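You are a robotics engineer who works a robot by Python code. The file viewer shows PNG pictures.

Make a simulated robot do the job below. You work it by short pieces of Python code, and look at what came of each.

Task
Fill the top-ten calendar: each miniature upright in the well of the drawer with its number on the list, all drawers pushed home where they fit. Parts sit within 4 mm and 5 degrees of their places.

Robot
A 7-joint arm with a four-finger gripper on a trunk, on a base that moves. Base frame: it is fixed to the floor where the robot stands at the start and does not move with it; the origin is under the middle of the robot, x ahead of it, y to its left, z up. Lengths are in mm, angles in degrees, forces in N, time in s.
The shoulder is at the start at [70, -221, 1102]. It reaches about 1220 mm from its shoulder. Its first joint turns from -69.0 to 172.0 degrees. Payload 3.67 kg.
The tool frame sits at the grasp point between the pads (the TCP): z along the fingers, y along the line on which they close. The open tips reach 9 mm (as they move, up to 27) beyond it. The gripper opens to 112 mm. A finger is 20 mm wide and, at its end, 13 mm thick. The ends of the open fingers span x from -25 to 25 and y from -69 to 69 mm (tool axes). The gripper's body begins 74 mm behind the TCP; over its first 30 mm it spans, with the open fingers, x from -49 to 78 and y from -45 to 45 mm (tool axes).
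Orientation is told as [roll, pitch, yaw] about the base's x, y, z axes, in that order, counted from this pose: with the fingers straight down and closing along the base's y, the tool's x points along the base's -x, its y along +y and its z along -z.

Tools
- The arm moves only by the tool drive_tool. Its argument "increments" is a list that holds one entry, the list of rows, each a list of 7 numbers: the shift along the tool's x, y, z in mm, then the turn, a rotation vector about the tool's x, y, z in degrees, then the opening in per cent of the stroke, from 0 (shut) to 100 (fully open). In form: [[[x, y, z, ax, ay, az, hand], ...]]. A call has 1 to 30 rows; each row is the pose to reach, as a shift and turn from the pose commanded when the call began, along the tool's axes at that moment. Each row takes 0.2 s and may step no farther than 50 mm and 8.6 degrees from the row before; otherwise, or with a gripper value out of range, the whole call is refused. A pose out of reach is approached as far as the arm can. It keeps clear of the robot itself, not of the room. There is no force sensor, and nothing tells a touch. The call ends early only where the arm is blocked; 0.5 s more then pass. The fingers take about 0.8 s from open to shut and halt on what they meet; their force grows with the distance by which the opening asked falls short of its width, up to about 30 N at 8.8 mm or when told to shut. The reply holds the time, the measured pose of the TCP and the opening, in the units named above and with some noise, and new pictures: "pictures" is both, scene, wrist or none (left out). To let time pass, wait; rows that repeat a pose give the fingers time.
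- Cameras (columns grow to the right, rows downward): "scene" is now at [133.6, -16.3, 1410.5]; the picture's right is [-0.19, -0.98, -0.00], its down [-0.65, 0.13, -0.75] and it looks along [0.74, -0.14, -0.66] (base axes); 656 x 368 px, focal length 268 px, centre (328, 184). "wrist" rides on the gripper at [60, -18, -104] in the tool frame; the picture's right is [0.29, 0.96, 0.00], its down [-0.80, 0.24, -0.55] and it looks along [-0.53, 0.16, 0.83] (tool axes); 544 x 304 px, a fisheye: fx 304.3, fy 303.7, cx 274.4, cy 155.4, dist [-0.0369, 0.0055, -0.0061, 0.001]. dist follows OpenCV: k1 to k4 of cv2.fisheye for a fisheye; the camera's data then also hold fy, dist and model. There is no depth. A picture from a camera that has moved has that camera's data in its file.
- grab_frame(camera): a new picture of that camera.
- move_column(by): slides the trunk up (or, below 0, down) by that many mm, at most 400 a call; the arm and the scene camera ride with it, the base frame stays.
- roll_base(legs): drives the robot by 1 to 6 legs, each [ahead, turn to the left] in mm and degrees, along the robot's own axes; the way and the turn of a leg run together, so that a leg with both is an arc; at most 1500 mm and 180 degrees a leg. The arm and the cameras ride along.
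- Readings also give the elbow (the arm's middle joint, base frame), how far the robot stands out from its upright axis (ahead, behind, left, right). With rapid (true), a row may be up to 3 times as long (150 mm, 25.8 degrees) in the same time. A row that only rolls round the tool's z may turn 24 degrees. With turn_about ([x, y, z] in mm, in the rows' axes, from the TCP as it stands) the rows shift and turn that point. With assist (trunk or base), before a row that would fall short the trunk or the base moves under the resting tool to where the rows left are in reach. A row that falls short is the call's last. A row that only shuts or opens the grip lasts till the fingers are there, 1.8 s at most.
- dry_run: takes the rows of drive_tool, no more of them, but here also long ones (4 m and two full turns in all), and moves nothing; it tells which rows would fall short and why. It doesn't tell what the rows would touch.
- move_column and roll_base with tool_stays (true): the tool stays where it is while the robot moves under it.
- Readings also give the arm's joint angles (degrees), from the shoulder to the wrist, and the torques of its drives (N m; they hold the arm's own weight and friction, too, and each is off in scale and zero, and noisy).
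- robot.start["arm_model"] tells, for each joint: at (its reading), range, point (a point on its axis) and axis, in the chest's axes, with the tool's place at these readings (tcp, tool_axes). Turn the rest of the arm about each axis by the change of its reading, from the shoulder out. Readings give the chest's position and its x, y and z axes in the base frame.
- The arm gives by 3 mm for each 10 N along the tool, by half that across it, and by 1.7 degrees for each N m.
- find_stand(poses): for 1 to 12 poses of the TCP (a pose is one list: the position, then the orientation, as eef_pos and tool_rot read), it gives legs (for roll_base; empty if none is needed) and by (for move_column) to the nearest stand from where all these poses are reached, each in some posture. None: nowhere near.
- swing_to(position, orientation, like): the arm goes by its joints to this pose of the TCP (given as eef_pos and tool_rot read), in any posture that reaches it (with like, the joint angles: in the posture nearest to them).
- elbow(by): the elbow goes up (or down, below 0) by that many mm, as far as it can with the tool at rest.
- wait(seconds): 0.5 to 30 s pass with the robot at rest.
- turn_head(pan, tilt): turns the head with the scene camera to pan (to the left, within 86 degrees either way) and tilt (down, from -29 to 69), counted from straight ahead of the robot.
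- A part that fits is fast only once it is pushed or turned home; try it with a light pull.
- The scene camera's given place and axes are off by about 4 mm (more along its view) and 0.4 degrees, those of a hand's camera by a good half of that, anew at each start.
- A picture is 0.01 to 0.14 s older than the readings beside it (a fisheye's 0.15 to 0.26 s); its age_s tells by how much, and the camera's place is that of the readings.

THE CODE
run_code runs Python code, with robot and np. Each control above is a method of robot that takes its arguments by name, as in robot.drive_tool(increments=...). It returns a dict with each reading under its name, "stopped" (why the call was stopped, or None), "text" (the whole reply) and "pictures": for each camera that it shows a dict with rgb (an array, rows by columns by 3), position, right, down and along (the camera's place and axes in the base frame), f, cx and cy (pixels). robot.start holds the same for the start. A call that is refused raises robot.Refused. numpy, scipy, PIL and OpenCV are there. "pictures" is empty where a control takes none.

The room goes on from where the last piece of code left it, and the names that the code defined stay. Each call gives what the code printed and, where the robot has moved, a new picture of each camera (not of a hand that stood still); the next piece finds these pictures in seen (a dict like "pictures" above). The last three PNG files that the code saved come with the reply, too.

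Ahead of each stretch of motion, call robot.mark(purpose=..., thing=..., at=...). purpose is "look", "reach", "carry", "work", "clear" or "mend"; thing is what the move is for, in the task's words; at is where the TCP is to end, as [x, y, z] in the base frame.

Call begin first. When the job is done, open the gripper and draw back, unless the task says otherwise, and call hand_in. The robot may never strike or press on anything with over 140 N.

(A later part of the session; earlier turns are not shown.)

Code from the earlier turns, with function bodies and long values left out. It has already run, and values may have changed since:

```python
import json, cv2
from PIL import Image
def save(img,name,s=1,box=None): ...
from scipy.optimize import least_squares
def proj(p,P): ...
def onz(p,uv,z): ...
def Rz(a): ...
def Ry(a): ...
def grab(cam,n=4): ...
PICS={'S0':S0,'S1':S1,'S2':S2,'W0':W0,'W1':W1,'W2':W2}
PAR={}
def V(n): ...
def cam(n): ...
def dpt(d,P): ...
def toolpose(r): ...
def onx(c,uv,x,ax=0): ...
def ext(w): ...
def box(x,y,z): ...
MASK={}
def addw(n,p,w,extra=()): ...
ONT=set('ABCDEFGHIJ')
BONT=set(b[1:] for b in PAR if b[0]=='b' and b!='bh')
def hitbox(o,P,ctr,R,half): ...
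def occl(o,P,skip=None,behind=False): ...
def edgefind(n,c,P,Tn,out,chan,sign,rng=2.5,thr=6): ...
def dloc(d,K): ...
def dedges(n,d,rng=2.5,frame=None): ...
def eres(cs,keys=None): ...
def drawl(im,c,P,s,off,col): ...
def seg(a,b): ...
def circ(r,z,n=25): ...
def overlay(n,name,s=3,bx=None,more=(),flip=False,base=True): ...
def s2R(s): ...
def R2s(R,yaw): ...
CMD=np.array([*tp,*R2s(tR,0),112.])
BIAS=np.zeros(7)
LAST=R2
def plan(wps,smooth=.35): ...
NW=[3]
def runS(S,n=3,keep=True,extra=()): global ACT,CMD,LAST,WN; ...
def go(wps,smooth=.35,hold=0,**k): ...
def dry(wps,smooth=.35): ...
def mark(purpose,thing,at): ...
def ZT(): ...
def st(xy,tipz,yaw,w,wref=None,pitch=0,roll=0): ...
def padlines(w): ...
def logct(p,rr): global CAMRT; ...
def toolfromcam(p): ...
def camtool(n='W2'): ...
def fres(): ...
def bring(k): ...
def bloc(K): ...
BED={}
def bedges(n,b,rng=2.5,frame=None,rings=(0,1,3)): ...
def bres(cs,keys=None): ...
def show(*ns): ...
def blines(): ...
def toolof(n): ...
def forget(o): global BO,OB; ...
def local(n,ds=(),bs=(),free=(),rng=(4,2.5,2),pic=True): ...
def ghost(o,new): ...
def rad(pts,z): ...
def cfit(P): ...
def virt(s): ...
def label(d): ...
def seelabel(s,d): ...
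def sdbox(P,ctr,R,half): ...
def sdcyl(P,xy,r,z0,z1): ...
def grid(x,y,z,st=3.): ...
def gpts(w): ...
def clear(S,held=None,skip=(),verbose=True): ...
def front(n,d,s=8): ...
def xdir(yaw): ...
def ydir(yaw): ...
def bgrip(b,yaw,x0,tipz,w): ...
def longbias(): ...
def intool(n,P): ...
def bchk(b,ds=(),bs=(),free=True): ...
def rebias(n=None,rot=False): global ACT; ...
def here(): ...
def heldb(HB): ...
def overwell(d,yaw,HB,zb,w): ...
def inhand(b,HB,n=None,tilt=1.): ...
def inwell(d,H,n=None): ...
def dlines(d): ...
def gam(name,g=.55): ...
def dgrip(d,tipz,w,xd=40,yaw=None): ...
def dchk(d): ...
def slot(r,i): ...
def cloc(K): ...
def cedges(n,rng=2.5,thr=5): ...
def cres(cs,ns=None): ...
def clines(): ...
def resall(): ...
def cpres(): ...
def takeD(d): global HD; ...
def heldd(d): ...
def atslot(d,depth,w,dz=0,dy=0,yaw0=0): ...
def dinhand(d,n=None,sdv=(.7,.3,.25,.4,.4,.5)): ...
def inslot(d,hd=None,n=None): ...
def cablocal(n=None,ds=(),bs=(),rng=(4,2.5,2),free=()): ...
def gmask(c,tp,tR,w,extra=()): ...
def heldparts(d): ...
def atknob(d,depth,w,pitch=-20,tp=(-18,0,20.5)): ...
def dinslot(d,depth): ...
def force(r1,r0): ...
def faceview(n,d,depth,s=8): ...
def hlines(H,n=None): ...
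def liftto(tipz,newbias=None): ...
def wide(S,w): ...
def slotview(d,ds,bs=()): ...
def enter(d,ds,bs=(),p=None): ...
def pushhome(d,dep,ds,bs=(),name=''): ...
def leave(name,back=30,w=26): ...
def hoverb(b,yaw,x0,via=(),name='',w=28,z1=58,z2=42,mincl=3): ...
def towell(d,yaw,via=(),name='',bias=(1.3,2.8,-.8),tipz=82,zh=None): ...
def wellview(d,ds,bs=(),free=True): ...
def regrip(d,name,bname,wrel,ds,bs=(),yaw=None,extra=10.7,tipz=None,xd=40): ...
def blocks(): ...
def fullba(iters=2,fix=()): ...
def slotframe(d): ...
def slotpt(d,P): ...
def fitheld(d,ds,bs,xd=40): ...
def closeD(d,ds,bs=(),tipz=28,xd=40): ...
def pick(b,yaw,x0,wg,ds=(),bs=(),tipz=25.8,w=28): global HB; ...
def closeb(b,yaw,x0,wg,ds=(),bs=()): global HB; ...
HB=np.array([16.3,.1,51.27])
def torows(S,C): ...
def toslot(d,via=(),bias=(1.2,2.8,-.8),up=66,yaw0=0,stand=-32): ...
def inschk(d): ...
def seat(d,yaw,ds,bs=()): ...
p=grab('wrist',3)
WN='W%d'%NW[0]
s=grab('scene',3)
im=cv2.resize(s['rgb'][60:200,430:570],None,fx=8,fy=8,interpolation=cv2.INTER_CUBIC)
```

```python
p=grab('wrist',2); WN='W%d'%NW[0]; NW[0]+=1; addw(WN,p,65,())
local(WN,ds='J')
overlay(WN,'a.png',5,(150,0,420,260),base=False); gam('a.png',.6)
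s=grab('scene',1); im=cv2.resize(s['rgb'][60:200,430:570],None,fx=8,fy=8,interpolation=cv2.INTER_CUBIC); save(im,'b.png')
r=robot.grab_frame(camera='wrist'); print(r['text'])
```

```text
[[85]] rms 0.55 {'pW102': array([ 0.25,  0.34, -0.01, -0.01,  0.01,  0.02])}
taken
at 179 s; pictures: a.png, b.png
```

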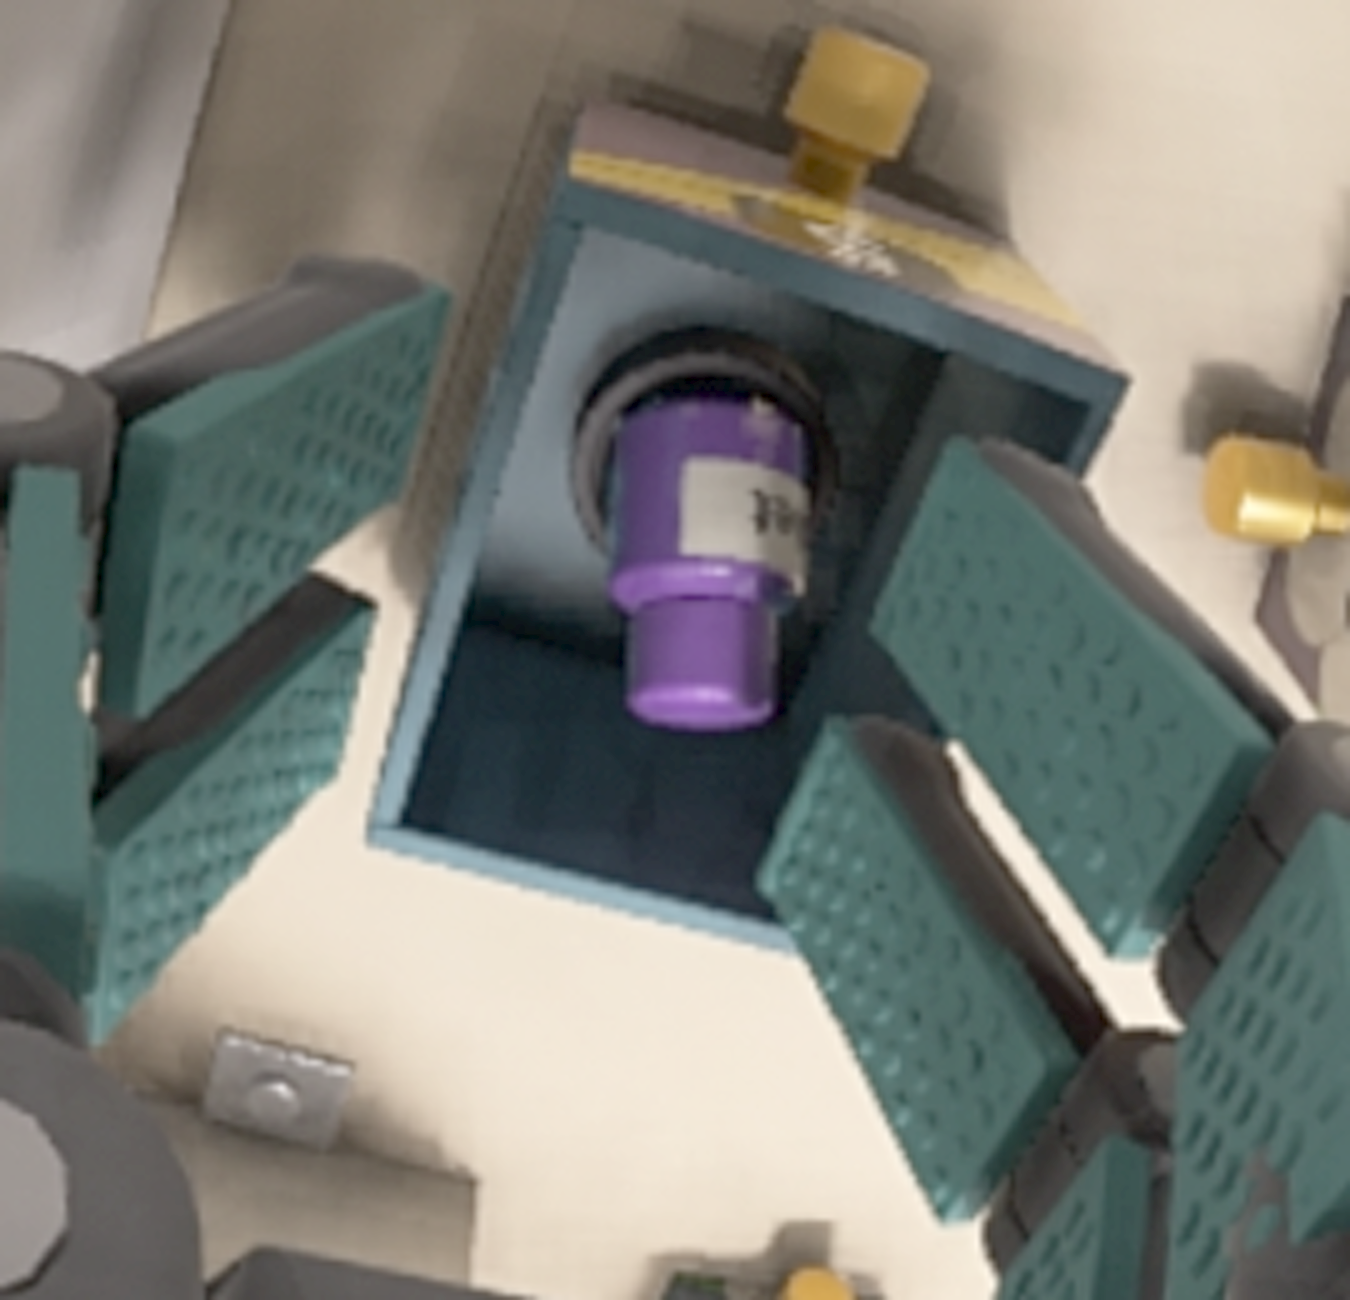

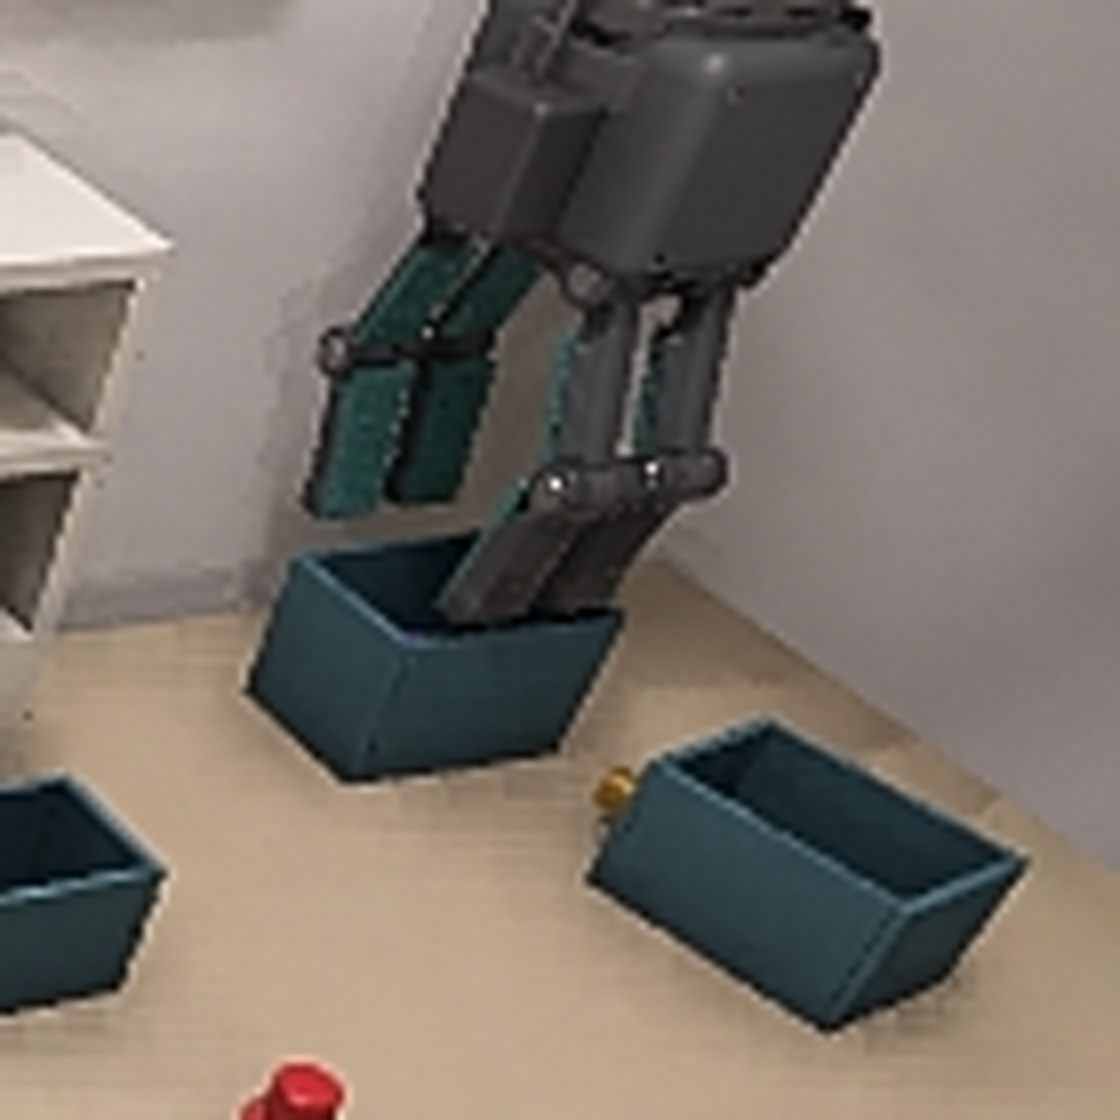

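```python
c=cam(WN); h=V('sH')[1]; w=V('sH')[0]
px=np.array([[568,178],[1130,380],[368,842]])/5+[150,0]-.4
P=np.array([onz(c,*u,ZT()+h) if onz.__code__.co_argcount==4 else onz(c,u,ZT()+h) for u in px]); print(P, np.linalg.norm(P[0]-P[1]),np.linalg.norm(P[0]-P[2]))
ctr=(P[1]+P[2])/2; dv=P[0]-P[2]; PAR['dH'][0][:]=[ctr[0],ctr[1],np.degrees(np.arctan2(dv[1],dv[0]))]; print(V('dH'))
MASK[WN]=gmask(c,*toolof(WN),65)|gmask(c,*toolof(WN),44)|gmask(c,*toolof(WN),54)
local(WN,ds='HJ',free=['dH'],rng=(3,2,2)); dchk('H')
overlay(WN,'a.png',8,(210,0,390,200)); gam('a.png',.6)
```

```text
[[ 801.51 -747.89  869.86]
 [ 747.28 -748.93  869.86]
 [ 799.5  -674.48  869.86]] 54.23714591871998 73.43142392701901
[ 773.39 -711.7   -88.43]
[[42, 85]] rms 0.5 {'pW102': array([ 0.22,  0.35, -0.1 , -0.02,  0.01,  0.01]), 'dH': array([ 773.7 , -711.57,  -88.91])}
TCP in drawer [ 2.31 10.5  51.84] yaw [ 1.62 -0.27  0.14]
at 179 s; pictures: a.png
```

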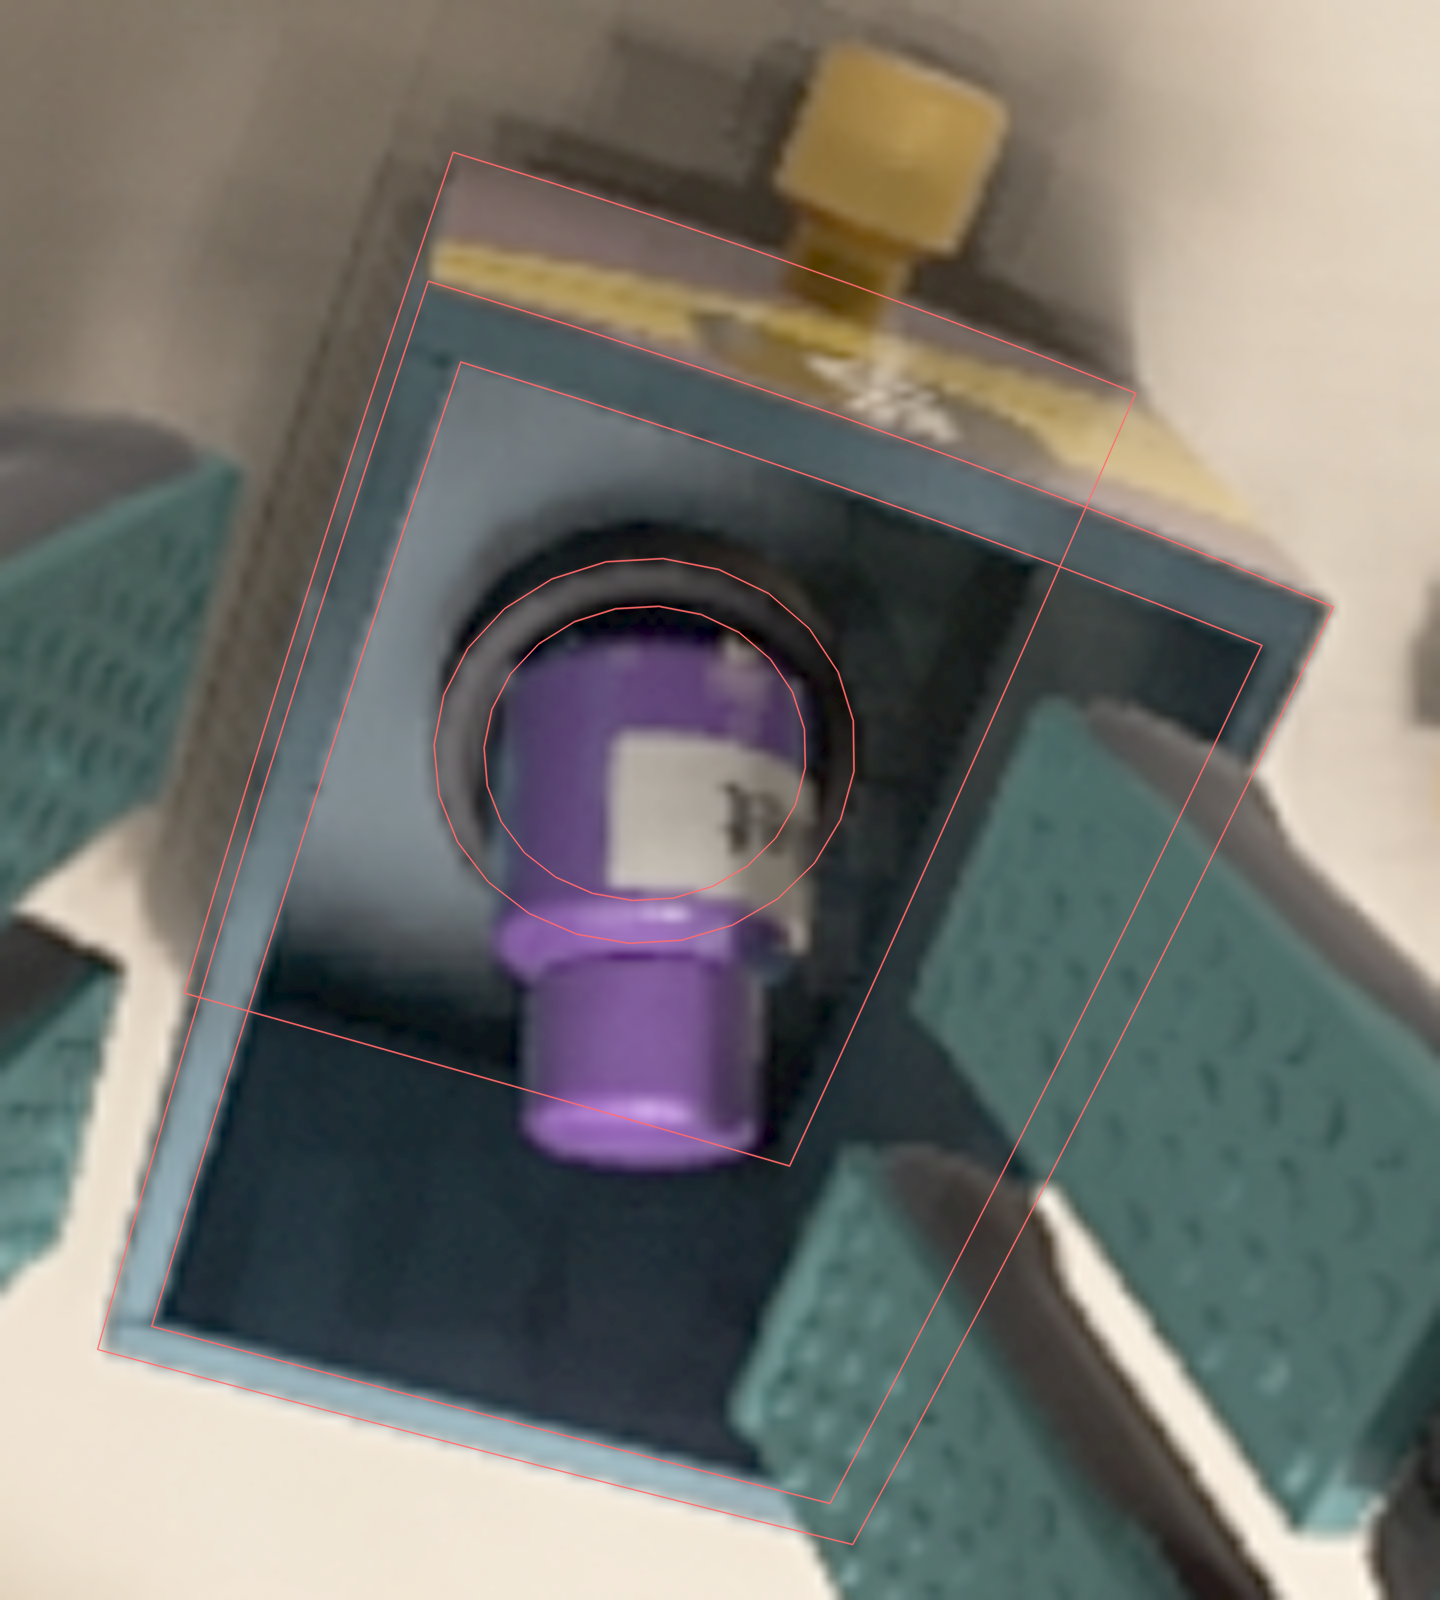

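```python
def bframe(d,x):
    "x: base centre in drawer (3), tilt, direction of the lean (0 = toward the back)"
    Rl=Rz(x[4])@Ry(-x[3]); Rd=Rz(V('d'+d)[2]); return dpt(d,x[:3]),Rd@Rl
def fitlean(d,b,x,n=None,rng=(4,3,2)):
    n=n or WN; c=cam(n); x=np.array(x,float)
    keepO,keepB=set(ONT),set(BONT); ONT.clear(); BONT.clear()
    try:
        for g in rng:
            k=bedges(n,b,g,bframe(d,x)); K,uv,nn=BED.pop((n,b))
            def f(x):
                o,R=bframe(d,x); return np.concatenate([((proj(c,bloc(K)@R.T+o)-uv)*nn).sum(1)/.6,[(x[2]-10.6*np.sin(np.radians(x[3]))-3.3)/.4]])
            s=least_squares(f,x,loss='soft_l1'); x=s.x
    finally: ONT.update(keepO); BONT.update(keepB)
    print(k,x,s.fun.std()); return x
print(Ry(-48)@[0,0,1])
XL=fitlean('H','violet',[5,0,11.4,48,12])
o,R=bframe('H',XL); overlay(WN,'a.png',12,(250,60,340,160),more=[l@R.T+o for l in blines()]); gam('a.png',.6)
for P in ([0,0,33],[7.7,0,33],[-7.7,0,33],[-10.9,0,0],[10.9,0,0]): print(P,(R@P+o-dpt('H',[0,0,0]))@Rz(V('dH')[2]))
```

```text
[-0.74  0.    0.67]
48 [ 4.43  0.73 12.73 43.16 14.56] 1.108929316372625
[0, 0, 33] [-17.42  -4.95  36.81]
[7.7, 0, 33] [-11.98  -3.54  42.07]
[-7.7, 0, 33] [-22.86  -6.36  31.54]
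[-10.9, 0, 0] [-3.27 -1.27  5.28]
[10.9, 0, 0] [12.12  2.72 20.19]
at 179 s; pictures: a.png
```

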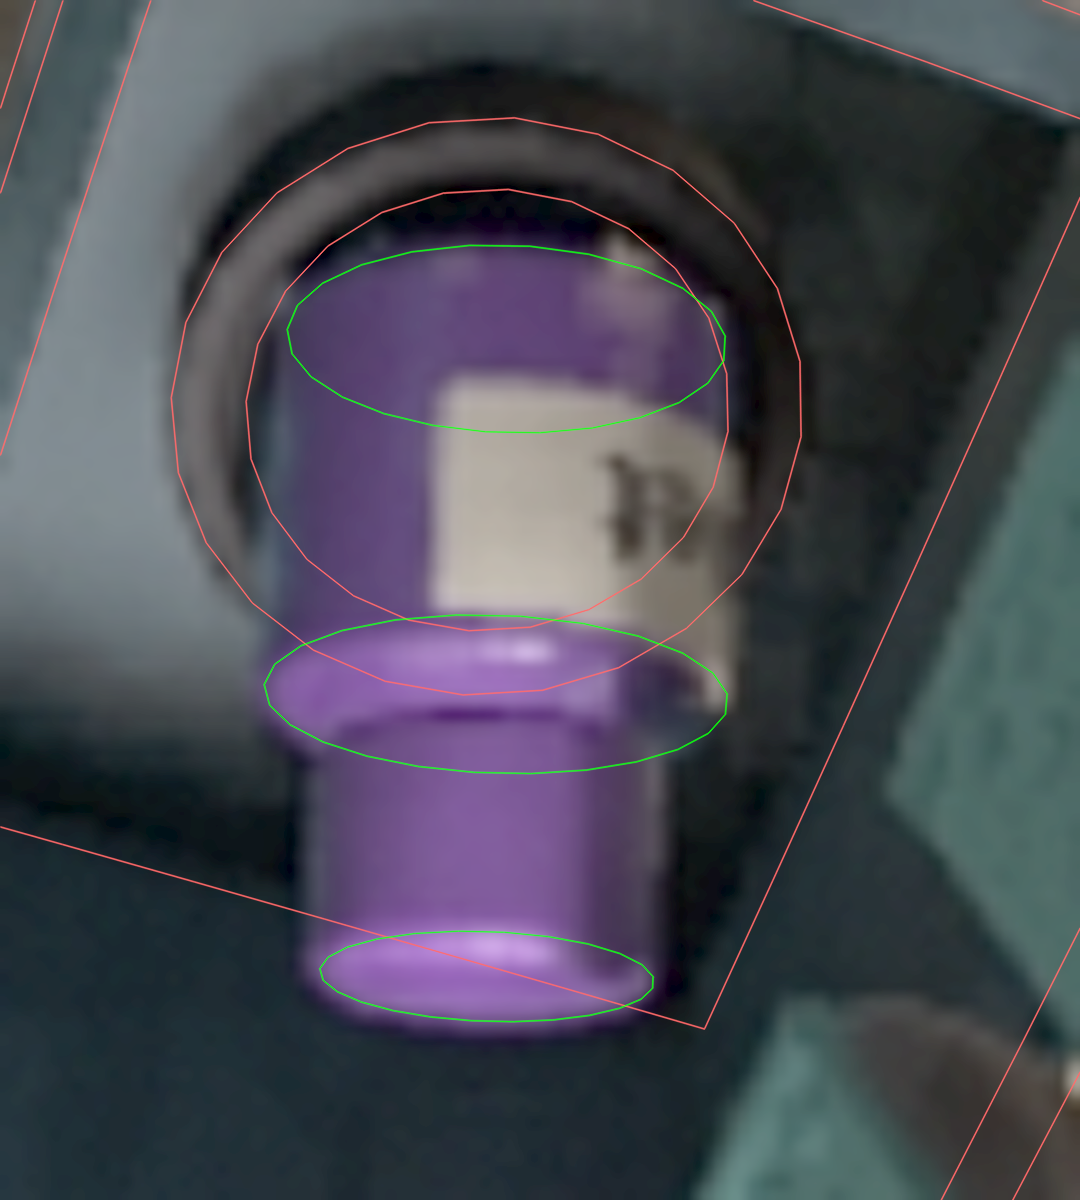

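```python
p=grab('wrist',2); addw('Wt',p,65,()); tp,tR=toolof('Wt')
def fl(w):
    e=ext(w); ls=[]
    for s in (1,-1):
        for xs in ((5.2,25),(-25,-5.2)):
            q=[[xs[0],s*w/2,e],[xs[1],s*w/2,e],[xs[1],s*w/2,e-40],[xs[0],s*w/2,e-40],[xs[0],s*w/2,e]]
            ls+= [seg(a,b) for a,b in zip(q[:-1],q[1:])]
    return ls
overlay('Wt','a.png',3,more=[l@tR.T+tp for l in fl(65)],base=False)
prev=[n for n in PICS if n[0]=='W' and 60<PICS[n].get('w',0)<68 and n not in('Wt','W102')]; print(prev,[PICS[n]['w'] for n in prev])
n=prev[-1]; tp,tR=toolof(n); overlay(n,'b.png',3,more=[l@tR.T+tp for l in fl(PICS[n]['w'])],base=False)
```

```text
['W48', 'W60', 'W66'] [67.2, 64.4, 61.8]
at 179 s; pictures: a.png, b.png
```

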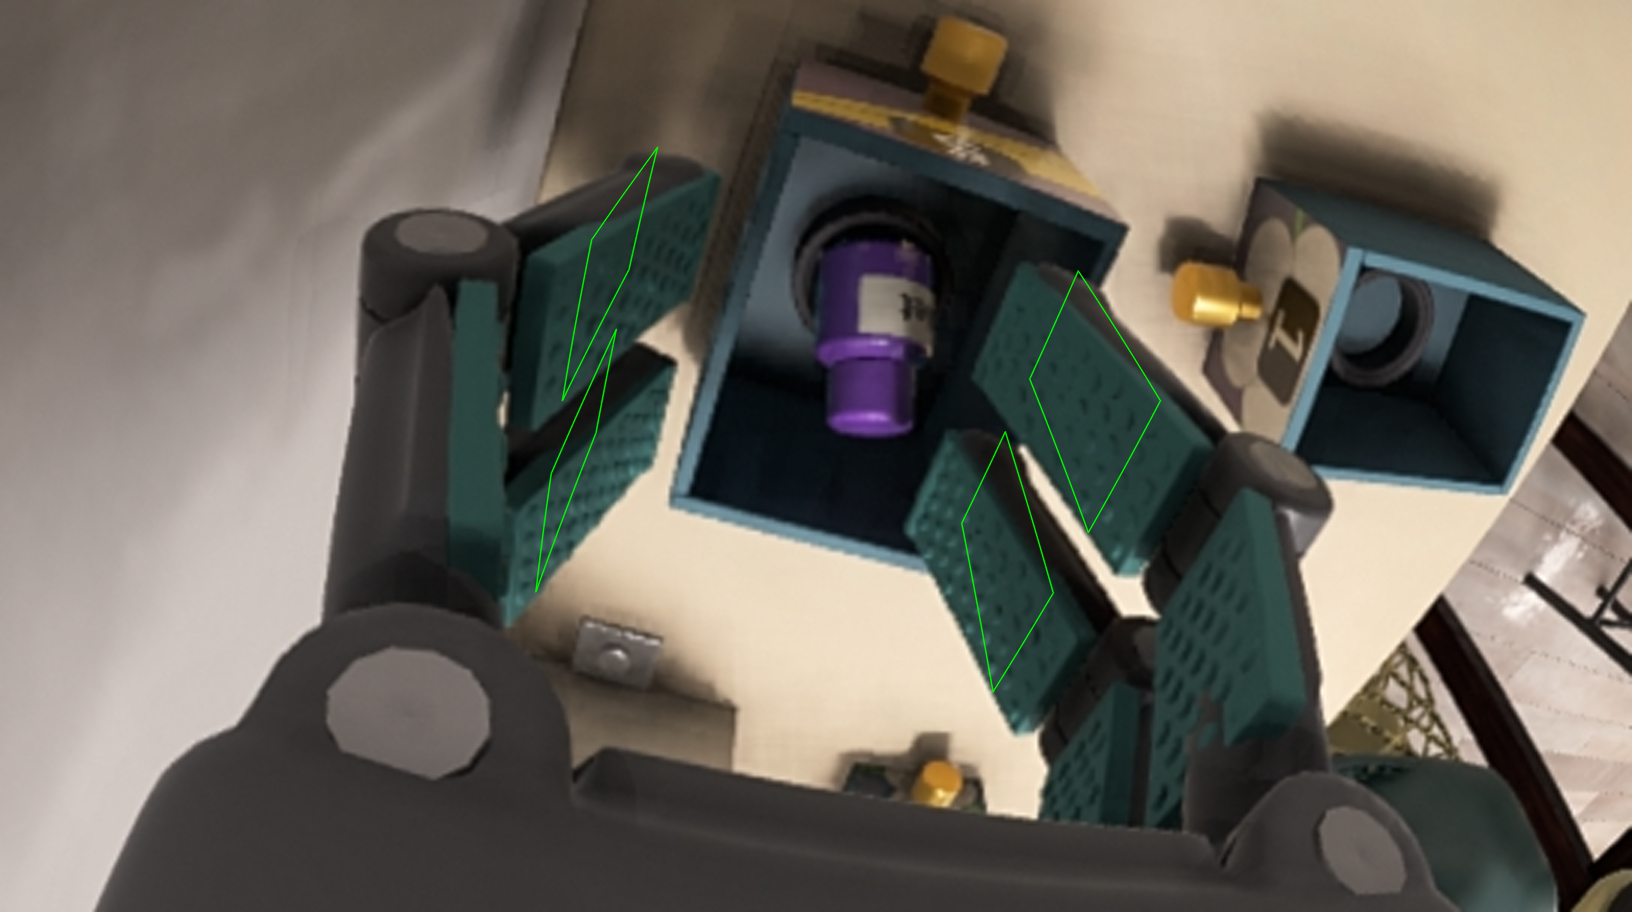

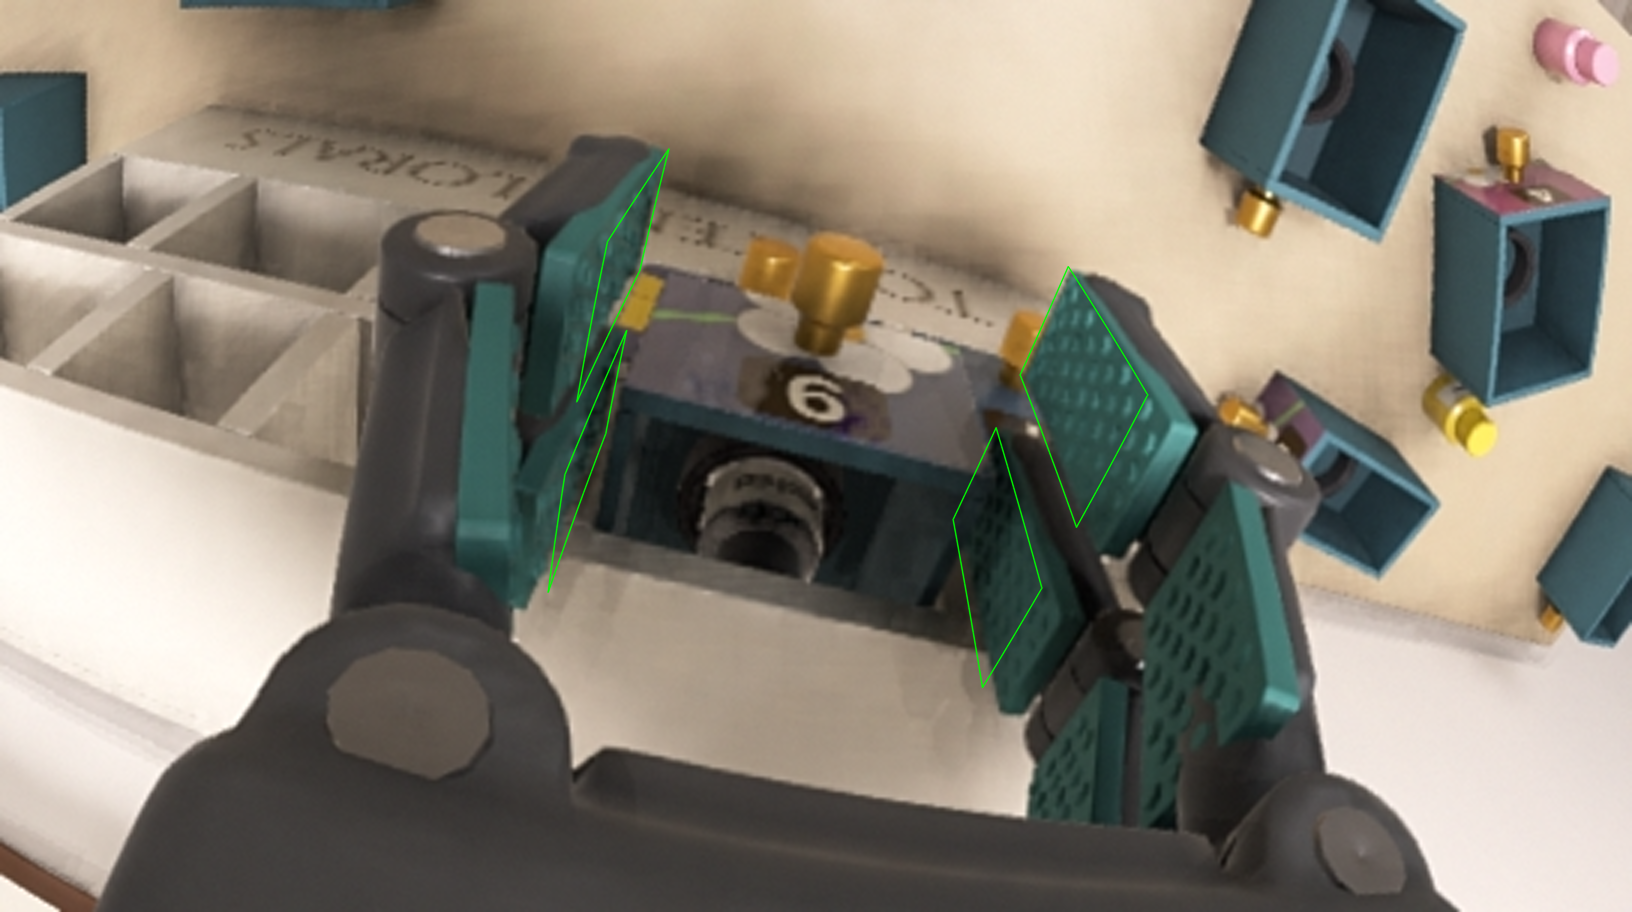

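```python
def gpts(w):
    e=ext(w); F=[]
    for s in (1,-1):
        for xs in ((5.2,25),(-25,-5.2)):
            p=grid(xs,(0,1),(e-40,e),2.5); t=13+(e-p[:,2])*.195; p[:,1]=s*(w/2+p[:,1]*t); F.append(p)
        F.append(grid((-27,27),(s*(w/2+3),s*(w/2+22.5)),(e-58,e-40),6))
    return np.vstack(F)
def poke(tipz,xf=9,w=48.5,y=23.5):
    return st(dpt('H',[xf-w/2,y,0])[:2],tipz,V('dH')[2]+90,w)
rebias('W102'); BIAS[:3]=[1.5,3.2,-1.2]
a=here(); a[2]+=14; a[6]=60
m=poke(66); m[0]=782; m[3]=12
wp=[(a,50),(m,120),(poke(62),80),(poke(56),50)]
clear(plan(wp)); clear(poke(14)-BIAS); dry(wp); print(np.round([w[0] for w in wp],1))
```

```text
bias [ 1.34  3.64 -1.8   0.2  -0.27  0.14]
clearance {'H': (5.8, 14), 'wall': (-0.0, 7), 'pic': (-2.9, 14)}
clearance {'H': (1.4, 0), 'wall': (6.1, 0), 'pic': (-1.0, 0), 'table': (14.0, 0)}
15 rows
every row is in reach
[[ 784.4 -714.1  911.7   92.6    0.     0.    60. ]
 [ 782.  -695.9  911.8   12.     0.     0.    48.5]
 [ 796.9 -695.9  907.8    1.1    0.     0.    48.5]
 [ 796.9 -695.9  901.8    1.1    0.     0.    48.5]]
at 179 s; pictures: scene, wrist
```

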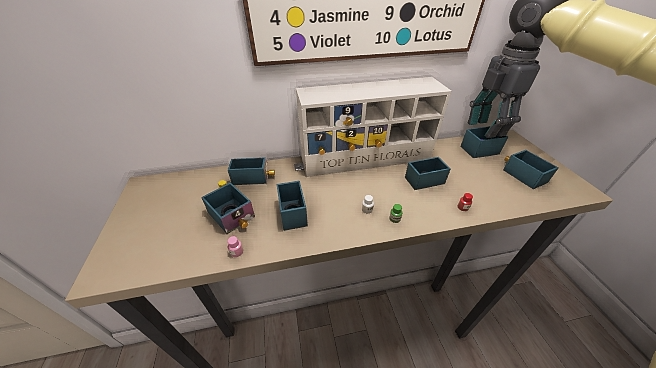

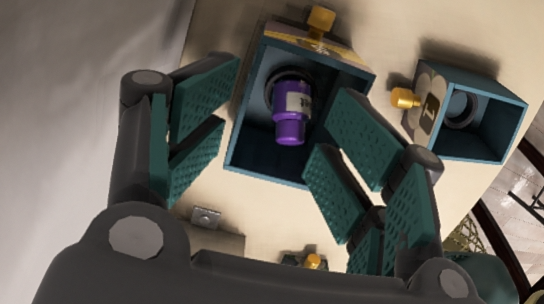

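```python
a=here(); a[2]+=13; a[6]=65
mark('mend','lift the fingertips off the rim of drawer 5',a)
go([(a,35)],smooth=.2)
ghost('H','H6a'); local(WN,ds='HJ',free=['dH'],rng=(5,3,2)); dchk('H')
tp,tR=toolof(WN); o,R=bframe('H',XL); overlay(WN,'a.png',3,more=[l@tR.T+tp for l in fl(65)]+[l@R.T+o for l in blines()]); gam('a.png',.7)
```

```text
W103 t 179.6 rows 3 act [ 784.98 -714.86  910.83   92.65   -0.34    0.23   64.5 ] act-cmd [ 2.07  2.46 -1.08  0.14 -0.34  0.23 -0.5 ] 
  q [137.5, 71.7, 59.4, 104.0, -72.7, -101.2, -63.8] elbow [ 357. -913. 1030.] trunk 899.7
[[54, 87]] rms 0.52 {'pW103': array([ 0.38,  0.06,  1.11,  0.01, -0.01,  0.02]), 'dH': array([ 773.82, -711.68,  -88.95])}
TCP in drawer [ 2.88 10.54 64.67] yaw [ 1.58 -0.33  0.23]
at 180 s; pictures: scene, wrist, a.png
```

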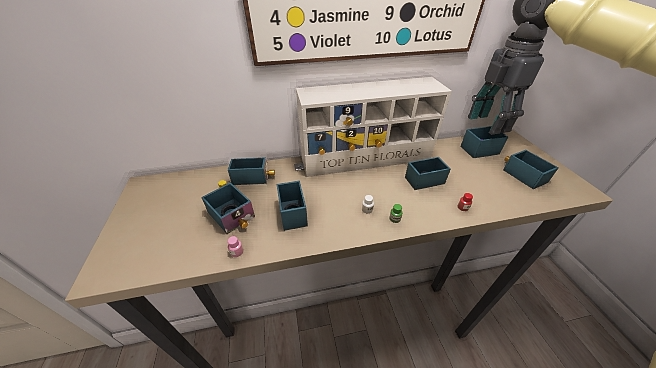

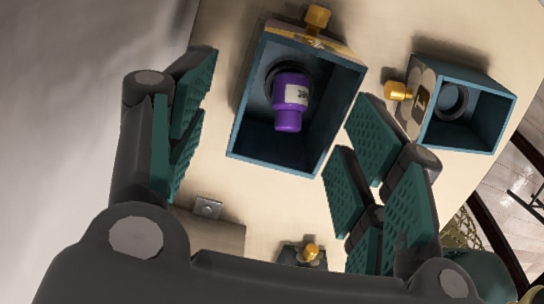

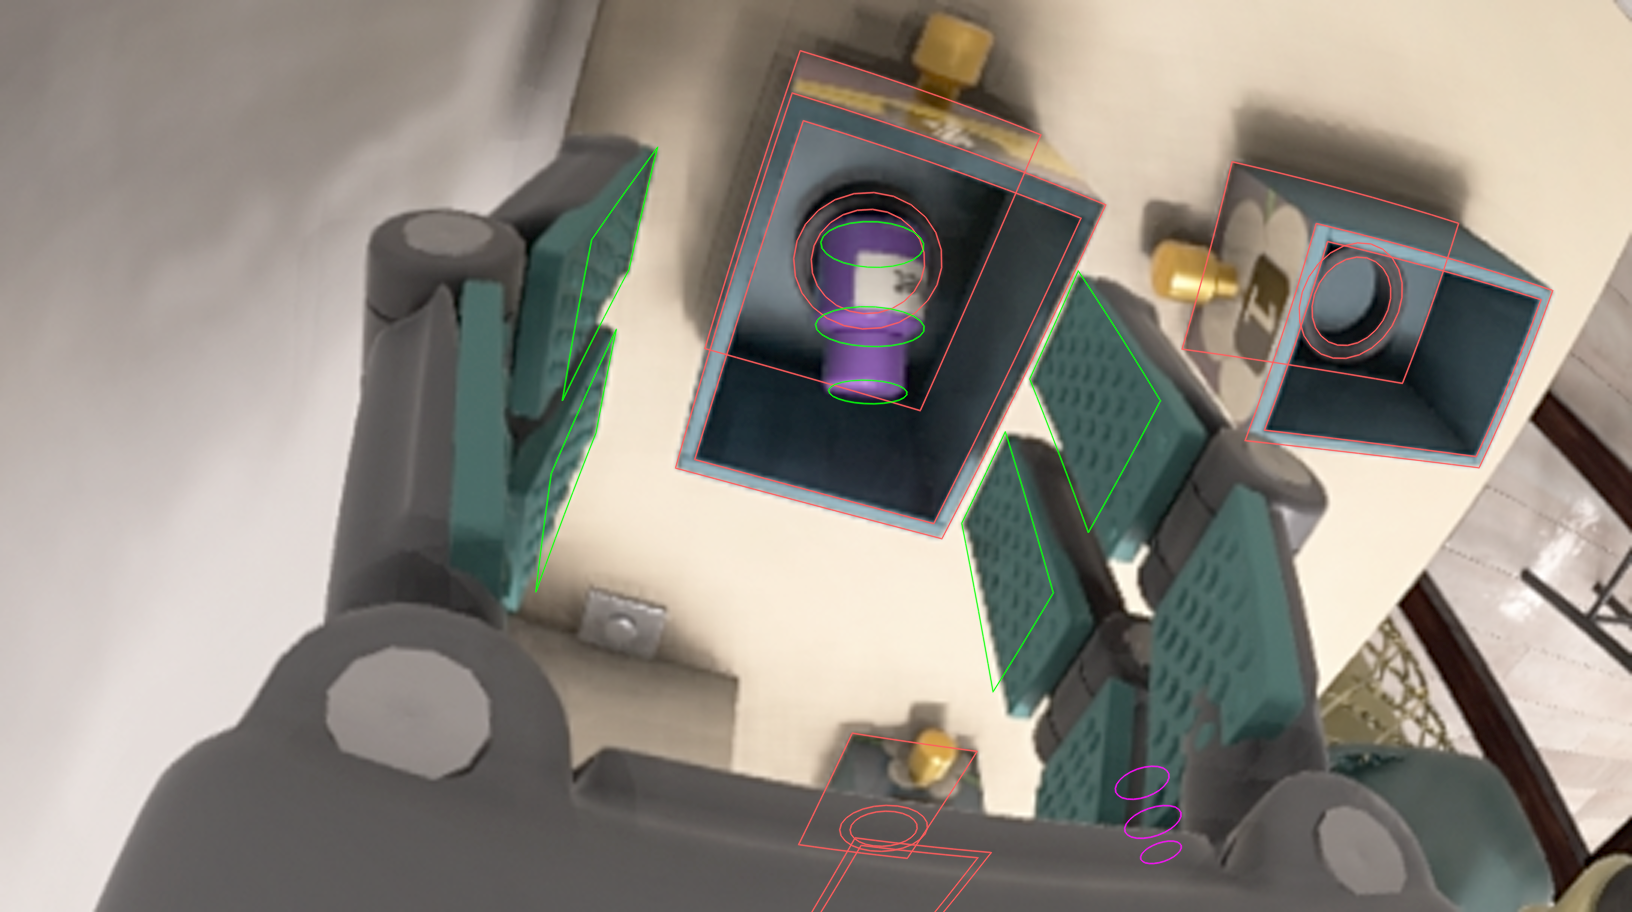

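```python
def poke(tipz,xf=9,w=48.5,y=-23.4):
    return st(dpt('H',[xf-w/2,y,0])[:2],tipz,V('dH')[2]+90,w)
rebias(); BIAS[:3]=[1.2,3.0,-1.2]
wp=[(poke(63),100),(poke(56),40)]
c=clear(plan(wp)); c2=clear(poke(14)-BIAS); dry(wp); assert min(v[0] for v in c.values())>4
mark('mend','Violet miniature: press its base back into the well of drawer 5',poke(14)); go(wp)
local(WN,ds='HG',free=['dH'],rng=(4,3,2)); dchk('H')
XL=fitlean('H','violet',XL); o,R=bframe('H',XL); overlay(WN,'a.png',6,(170,30,400,230),more=[l@R.T+o for l in blines()]); gam('a.png',.6)
```

```text
bias [ 1.5   2.96 -1.97  0.12 -0.33  0.23]
clearance {'H': (5.8, 13), 'wall': (13.1, 3), 'pic': (18.9, 0)}
clearance {'J': (11.3, 0), 'H': (1.3, 0), 'table': (14.0, 0)}
14 rows
every row is in reach
W104 t 182.7 rows 14 act [ 751.08 -698.08  901.25    0.87    0.01    0.16   48.8 ] act-cmd [ 2.14  1.79 -1.77 -0.08  0.01  0.16  0.3 ] 
  q [142.1, 74.0, 55.1, 110.2, -72.3, -100.3, 31.4] elbow [ 334. -921. 1025.] trunk 902.9
[[63, 42]] rms 0.57 {'pW104': array([ 1.05,  1.1 , -0.  , -0.02,  0.08, -0.05]), 'dH': array([ 773.75, -711.7 ,  -88.97])}
TCP in drawer [-15.48 -21.85  56.62] yaw [-90.07  -0.01   0.21]
37 [ 5.63  2.52 11.51 52.13 17.45] 1.058370371747191
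at 183 s; pictures: scene, wrist, a.png
```

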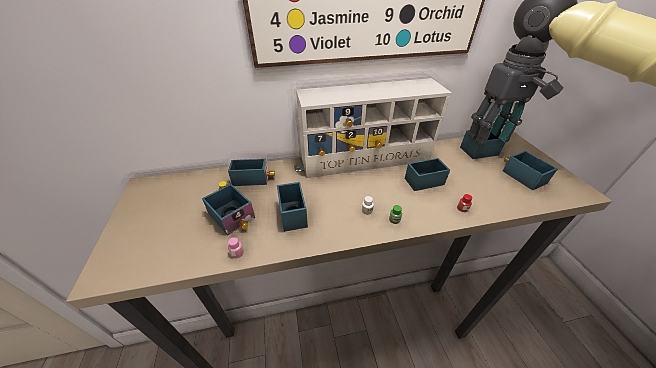

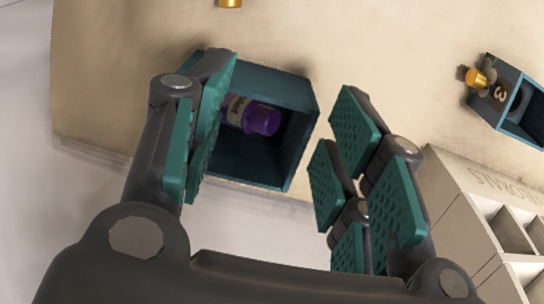

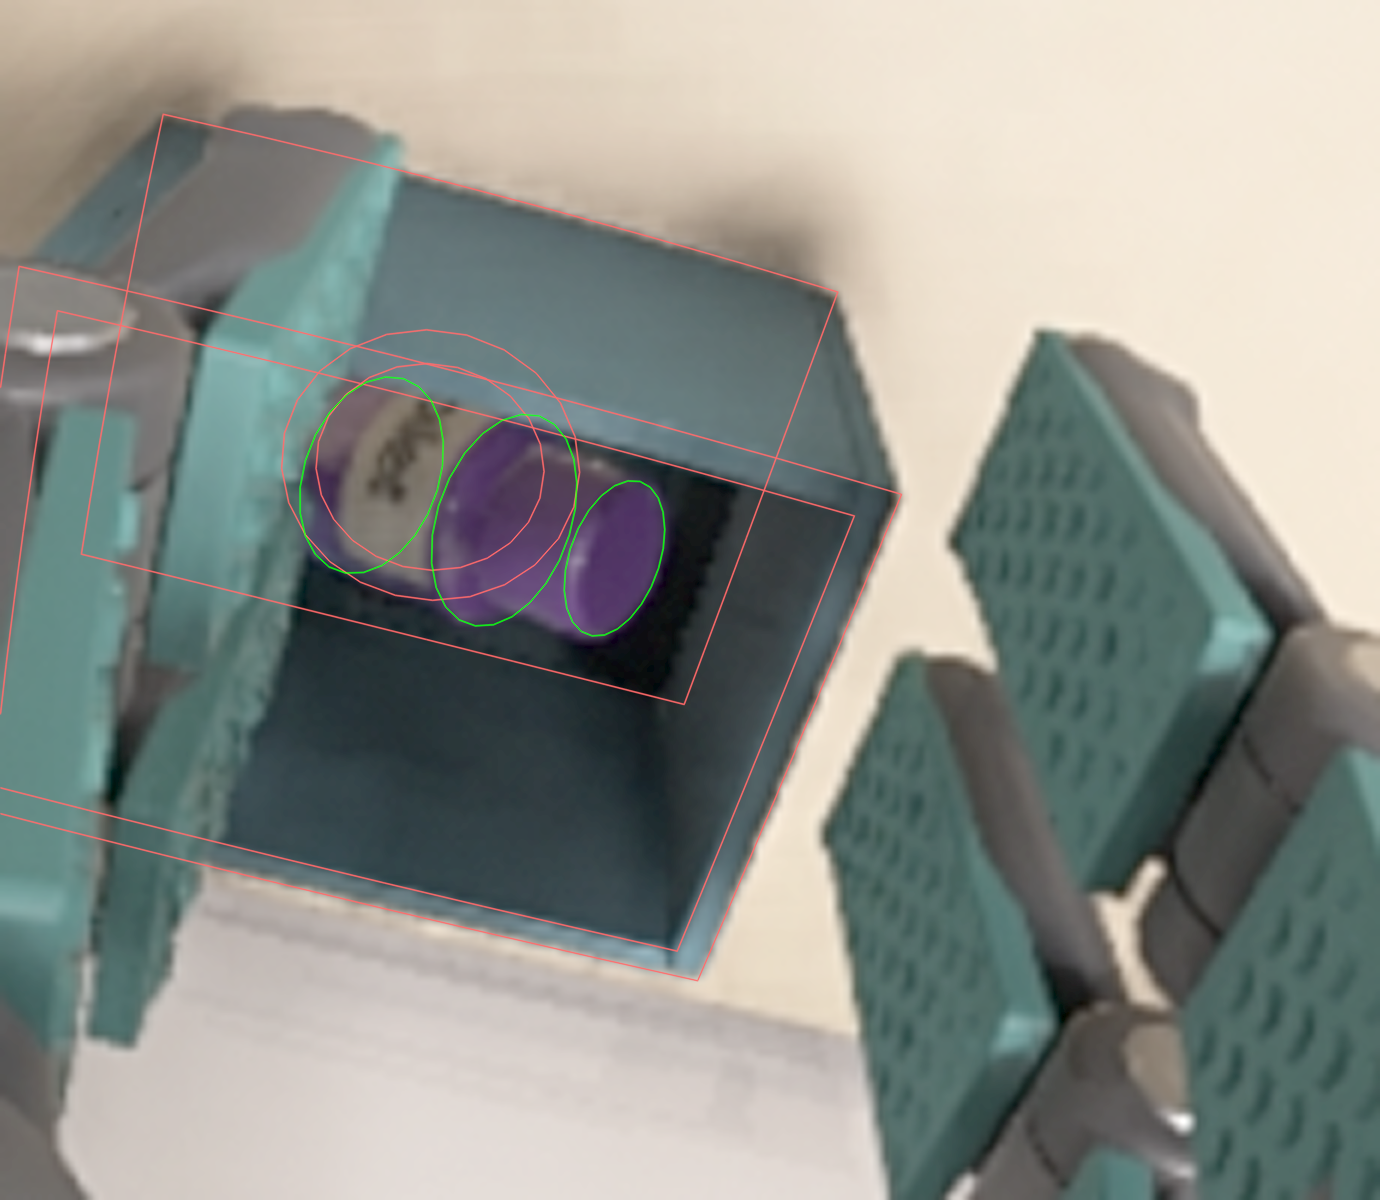

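```python
def fitlean2(d,b,x,ns,rng=(3,2,2)):
    x=np.array([*x,0.]); keepO,keepB=set(ONT),set(BONT); ONT.clear(); BONT.clear()
    try:
        for g in rng:
            E=[]
            for n in ns:
                k=bedges(n,b,g,bframe(d,x)); K,uv,nn=BED.pop((n,b)); E.append((cam(n),K,uv,nn))
            def f(x):
                o,R=bframe(d,x); return np.concatenate([(((proj(c,bloc(K)@R.T+o)-uv)*nn).sum(1)+x[5])/.6 for c,K,uv,nn in E]+[[x[5]/.5]])
            s=least_squares(f,x,loss='soft_l1'); x=s.x
    finally: ONT.update(keepO); BONT.update(keepB)
    print(x,s.fun.std()); return x[:5]
XL=fitlean2('H','violet',[5,1.5,11.8,48,16],['W102','W103','W104'])
o,R=bframe('H',XL)
for P in ([0,0,33],[7.7,0,33],[-7.7,0,33],[-10.9,0,0],[10.9,0,0],[10.9,0,5]): print(P,(R@P+o-dpt('H',[0,0,0]))@Rz(V('dH')[2]))
G=np.vstack([circ(10.9,z) for z in np.arange(0,21,.25)])@R.T+o; G=(G-dpt('H',[0,0,0]))@Rz(V('dH')[2])
for xf in (7,8,9,10,11):
    for ym in (1.6,5):
        Q=G[(G[:,0]>xf)&(G[:,1]<ym)]; print(xf,ym,Q[Q[:,2].argmax()])
ims=[]
for n in ('W102','W104'):
    uv=proj(cam(n),o+R@[0,0,16]).round().astype(int); overlay(n,'t.png',9,(uv[0]-45,uv[1]-45,uv[0]+45,uv[1]+45),more=[l@R.T+o for l in blines()]); gam('t.png',.6); ims.append(np.array(Image.open('t.png')))
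save(np.hstack(ims),'a.png'); import os; os.remove('t.png')
```

```text
[ 6.36  1.27 12.75 53.74 14.54 -0.08] 1.1125378357330151
[0, 0, 33] [-19.39  -5.41  32.27]
[7.7, 0, 33] [-14.98  -4.27  38.48]
[-7.7, 0, 33] [-23.8   -6.55  26.06]
[-10.9, 0, 0] [ 0.12 -0.35  3.96]
[10.9, 0, 0] [12.6   2.89 21.54]
[10.9, 0, 5] [ 8.7   1.87 24.5 ]
7 1.6 [ 7.05 -1.47 25.83]
7 5 [ 7.05 -1.47 25.83]
8 1.6 [ 8.03 -1.21 25.09]
8 5 [ 8.03 -1.21 25.09]
9 1.6 [ 9.   -0.96 24.35]
9 5 [ 9.   -0.96 24.35]
10 1.6 [10.17 -0.66 23.46]
10 5 [10.07  2.23 23.46]
11 1.6 [11.15 -0.41 22.72]
11 5 [11.04  2.48 22.73]
at 183 s; pictures: a.png
```

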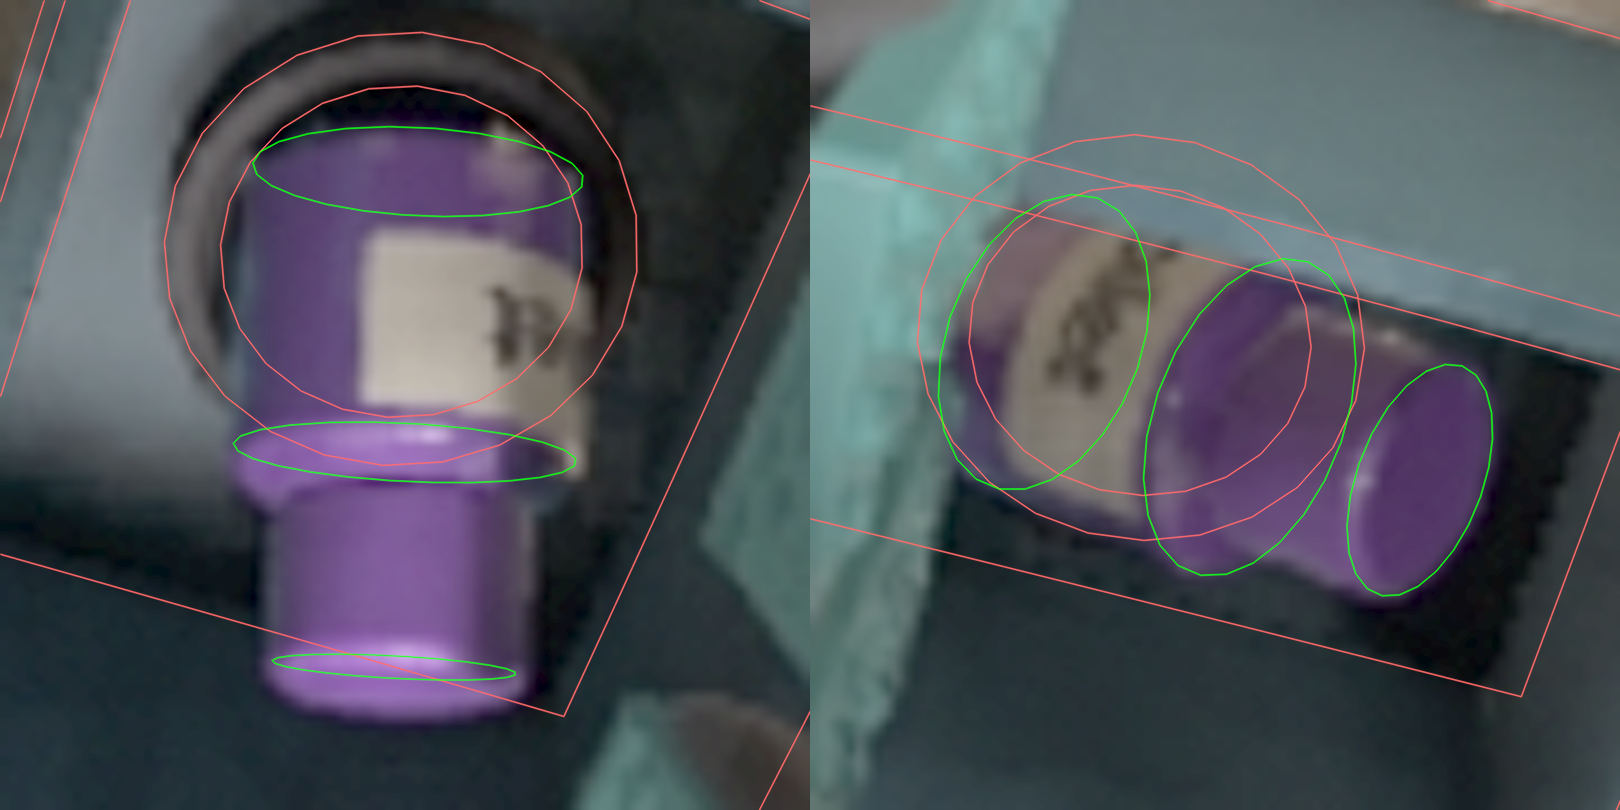

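```python
XL=np.array([5.6,1.3,12.0,49.5,14.5])
rebias(); go([(poke(53,9.5,y=-23.8),20),(poke(27,9.5,y=-23.8),35)],smooth=.2)
ghost('H','H7a'); local(WN,ds='HG',free=['dH'],rng=(4,3,2)); dchk('H')
o,R=bframe('H',XL); overlay(WN,'a.png',6,(170,30,400,230),more=[l@R.T+o for l in blines()]); gam('a.png',.6)
```

```text
bias [ 2.68  3.24 -1.13  0.01 -0.01  0.21]
W105 t 184.2 rows 6 act [ 747.12 -697.98  871.58    0.98    0.07    0.15   48.8 ] act-cmd [ 0.12  2.64 -2.37  0.05  0.07  0.15  0.3 ] 
  q [141.3, 75.5, 53.7, 112.0, -74.0, -98.4, 31.6] elbow [ 331. -924. 1016.] trunk 903.0
[[44, 19]] rms 0.66 {'pW105': array([ 0.58,  1.89, -0.69, -0.06,  0.05,  0.08]), 'dH': array([ 773.79, -712.01,  -88.63])}
TCP in drawer [-15.67 -25.27  27.99] yaw [-90.43   0.04   0.24]
at 184 s; pictures: scene, wrist, a.png
```

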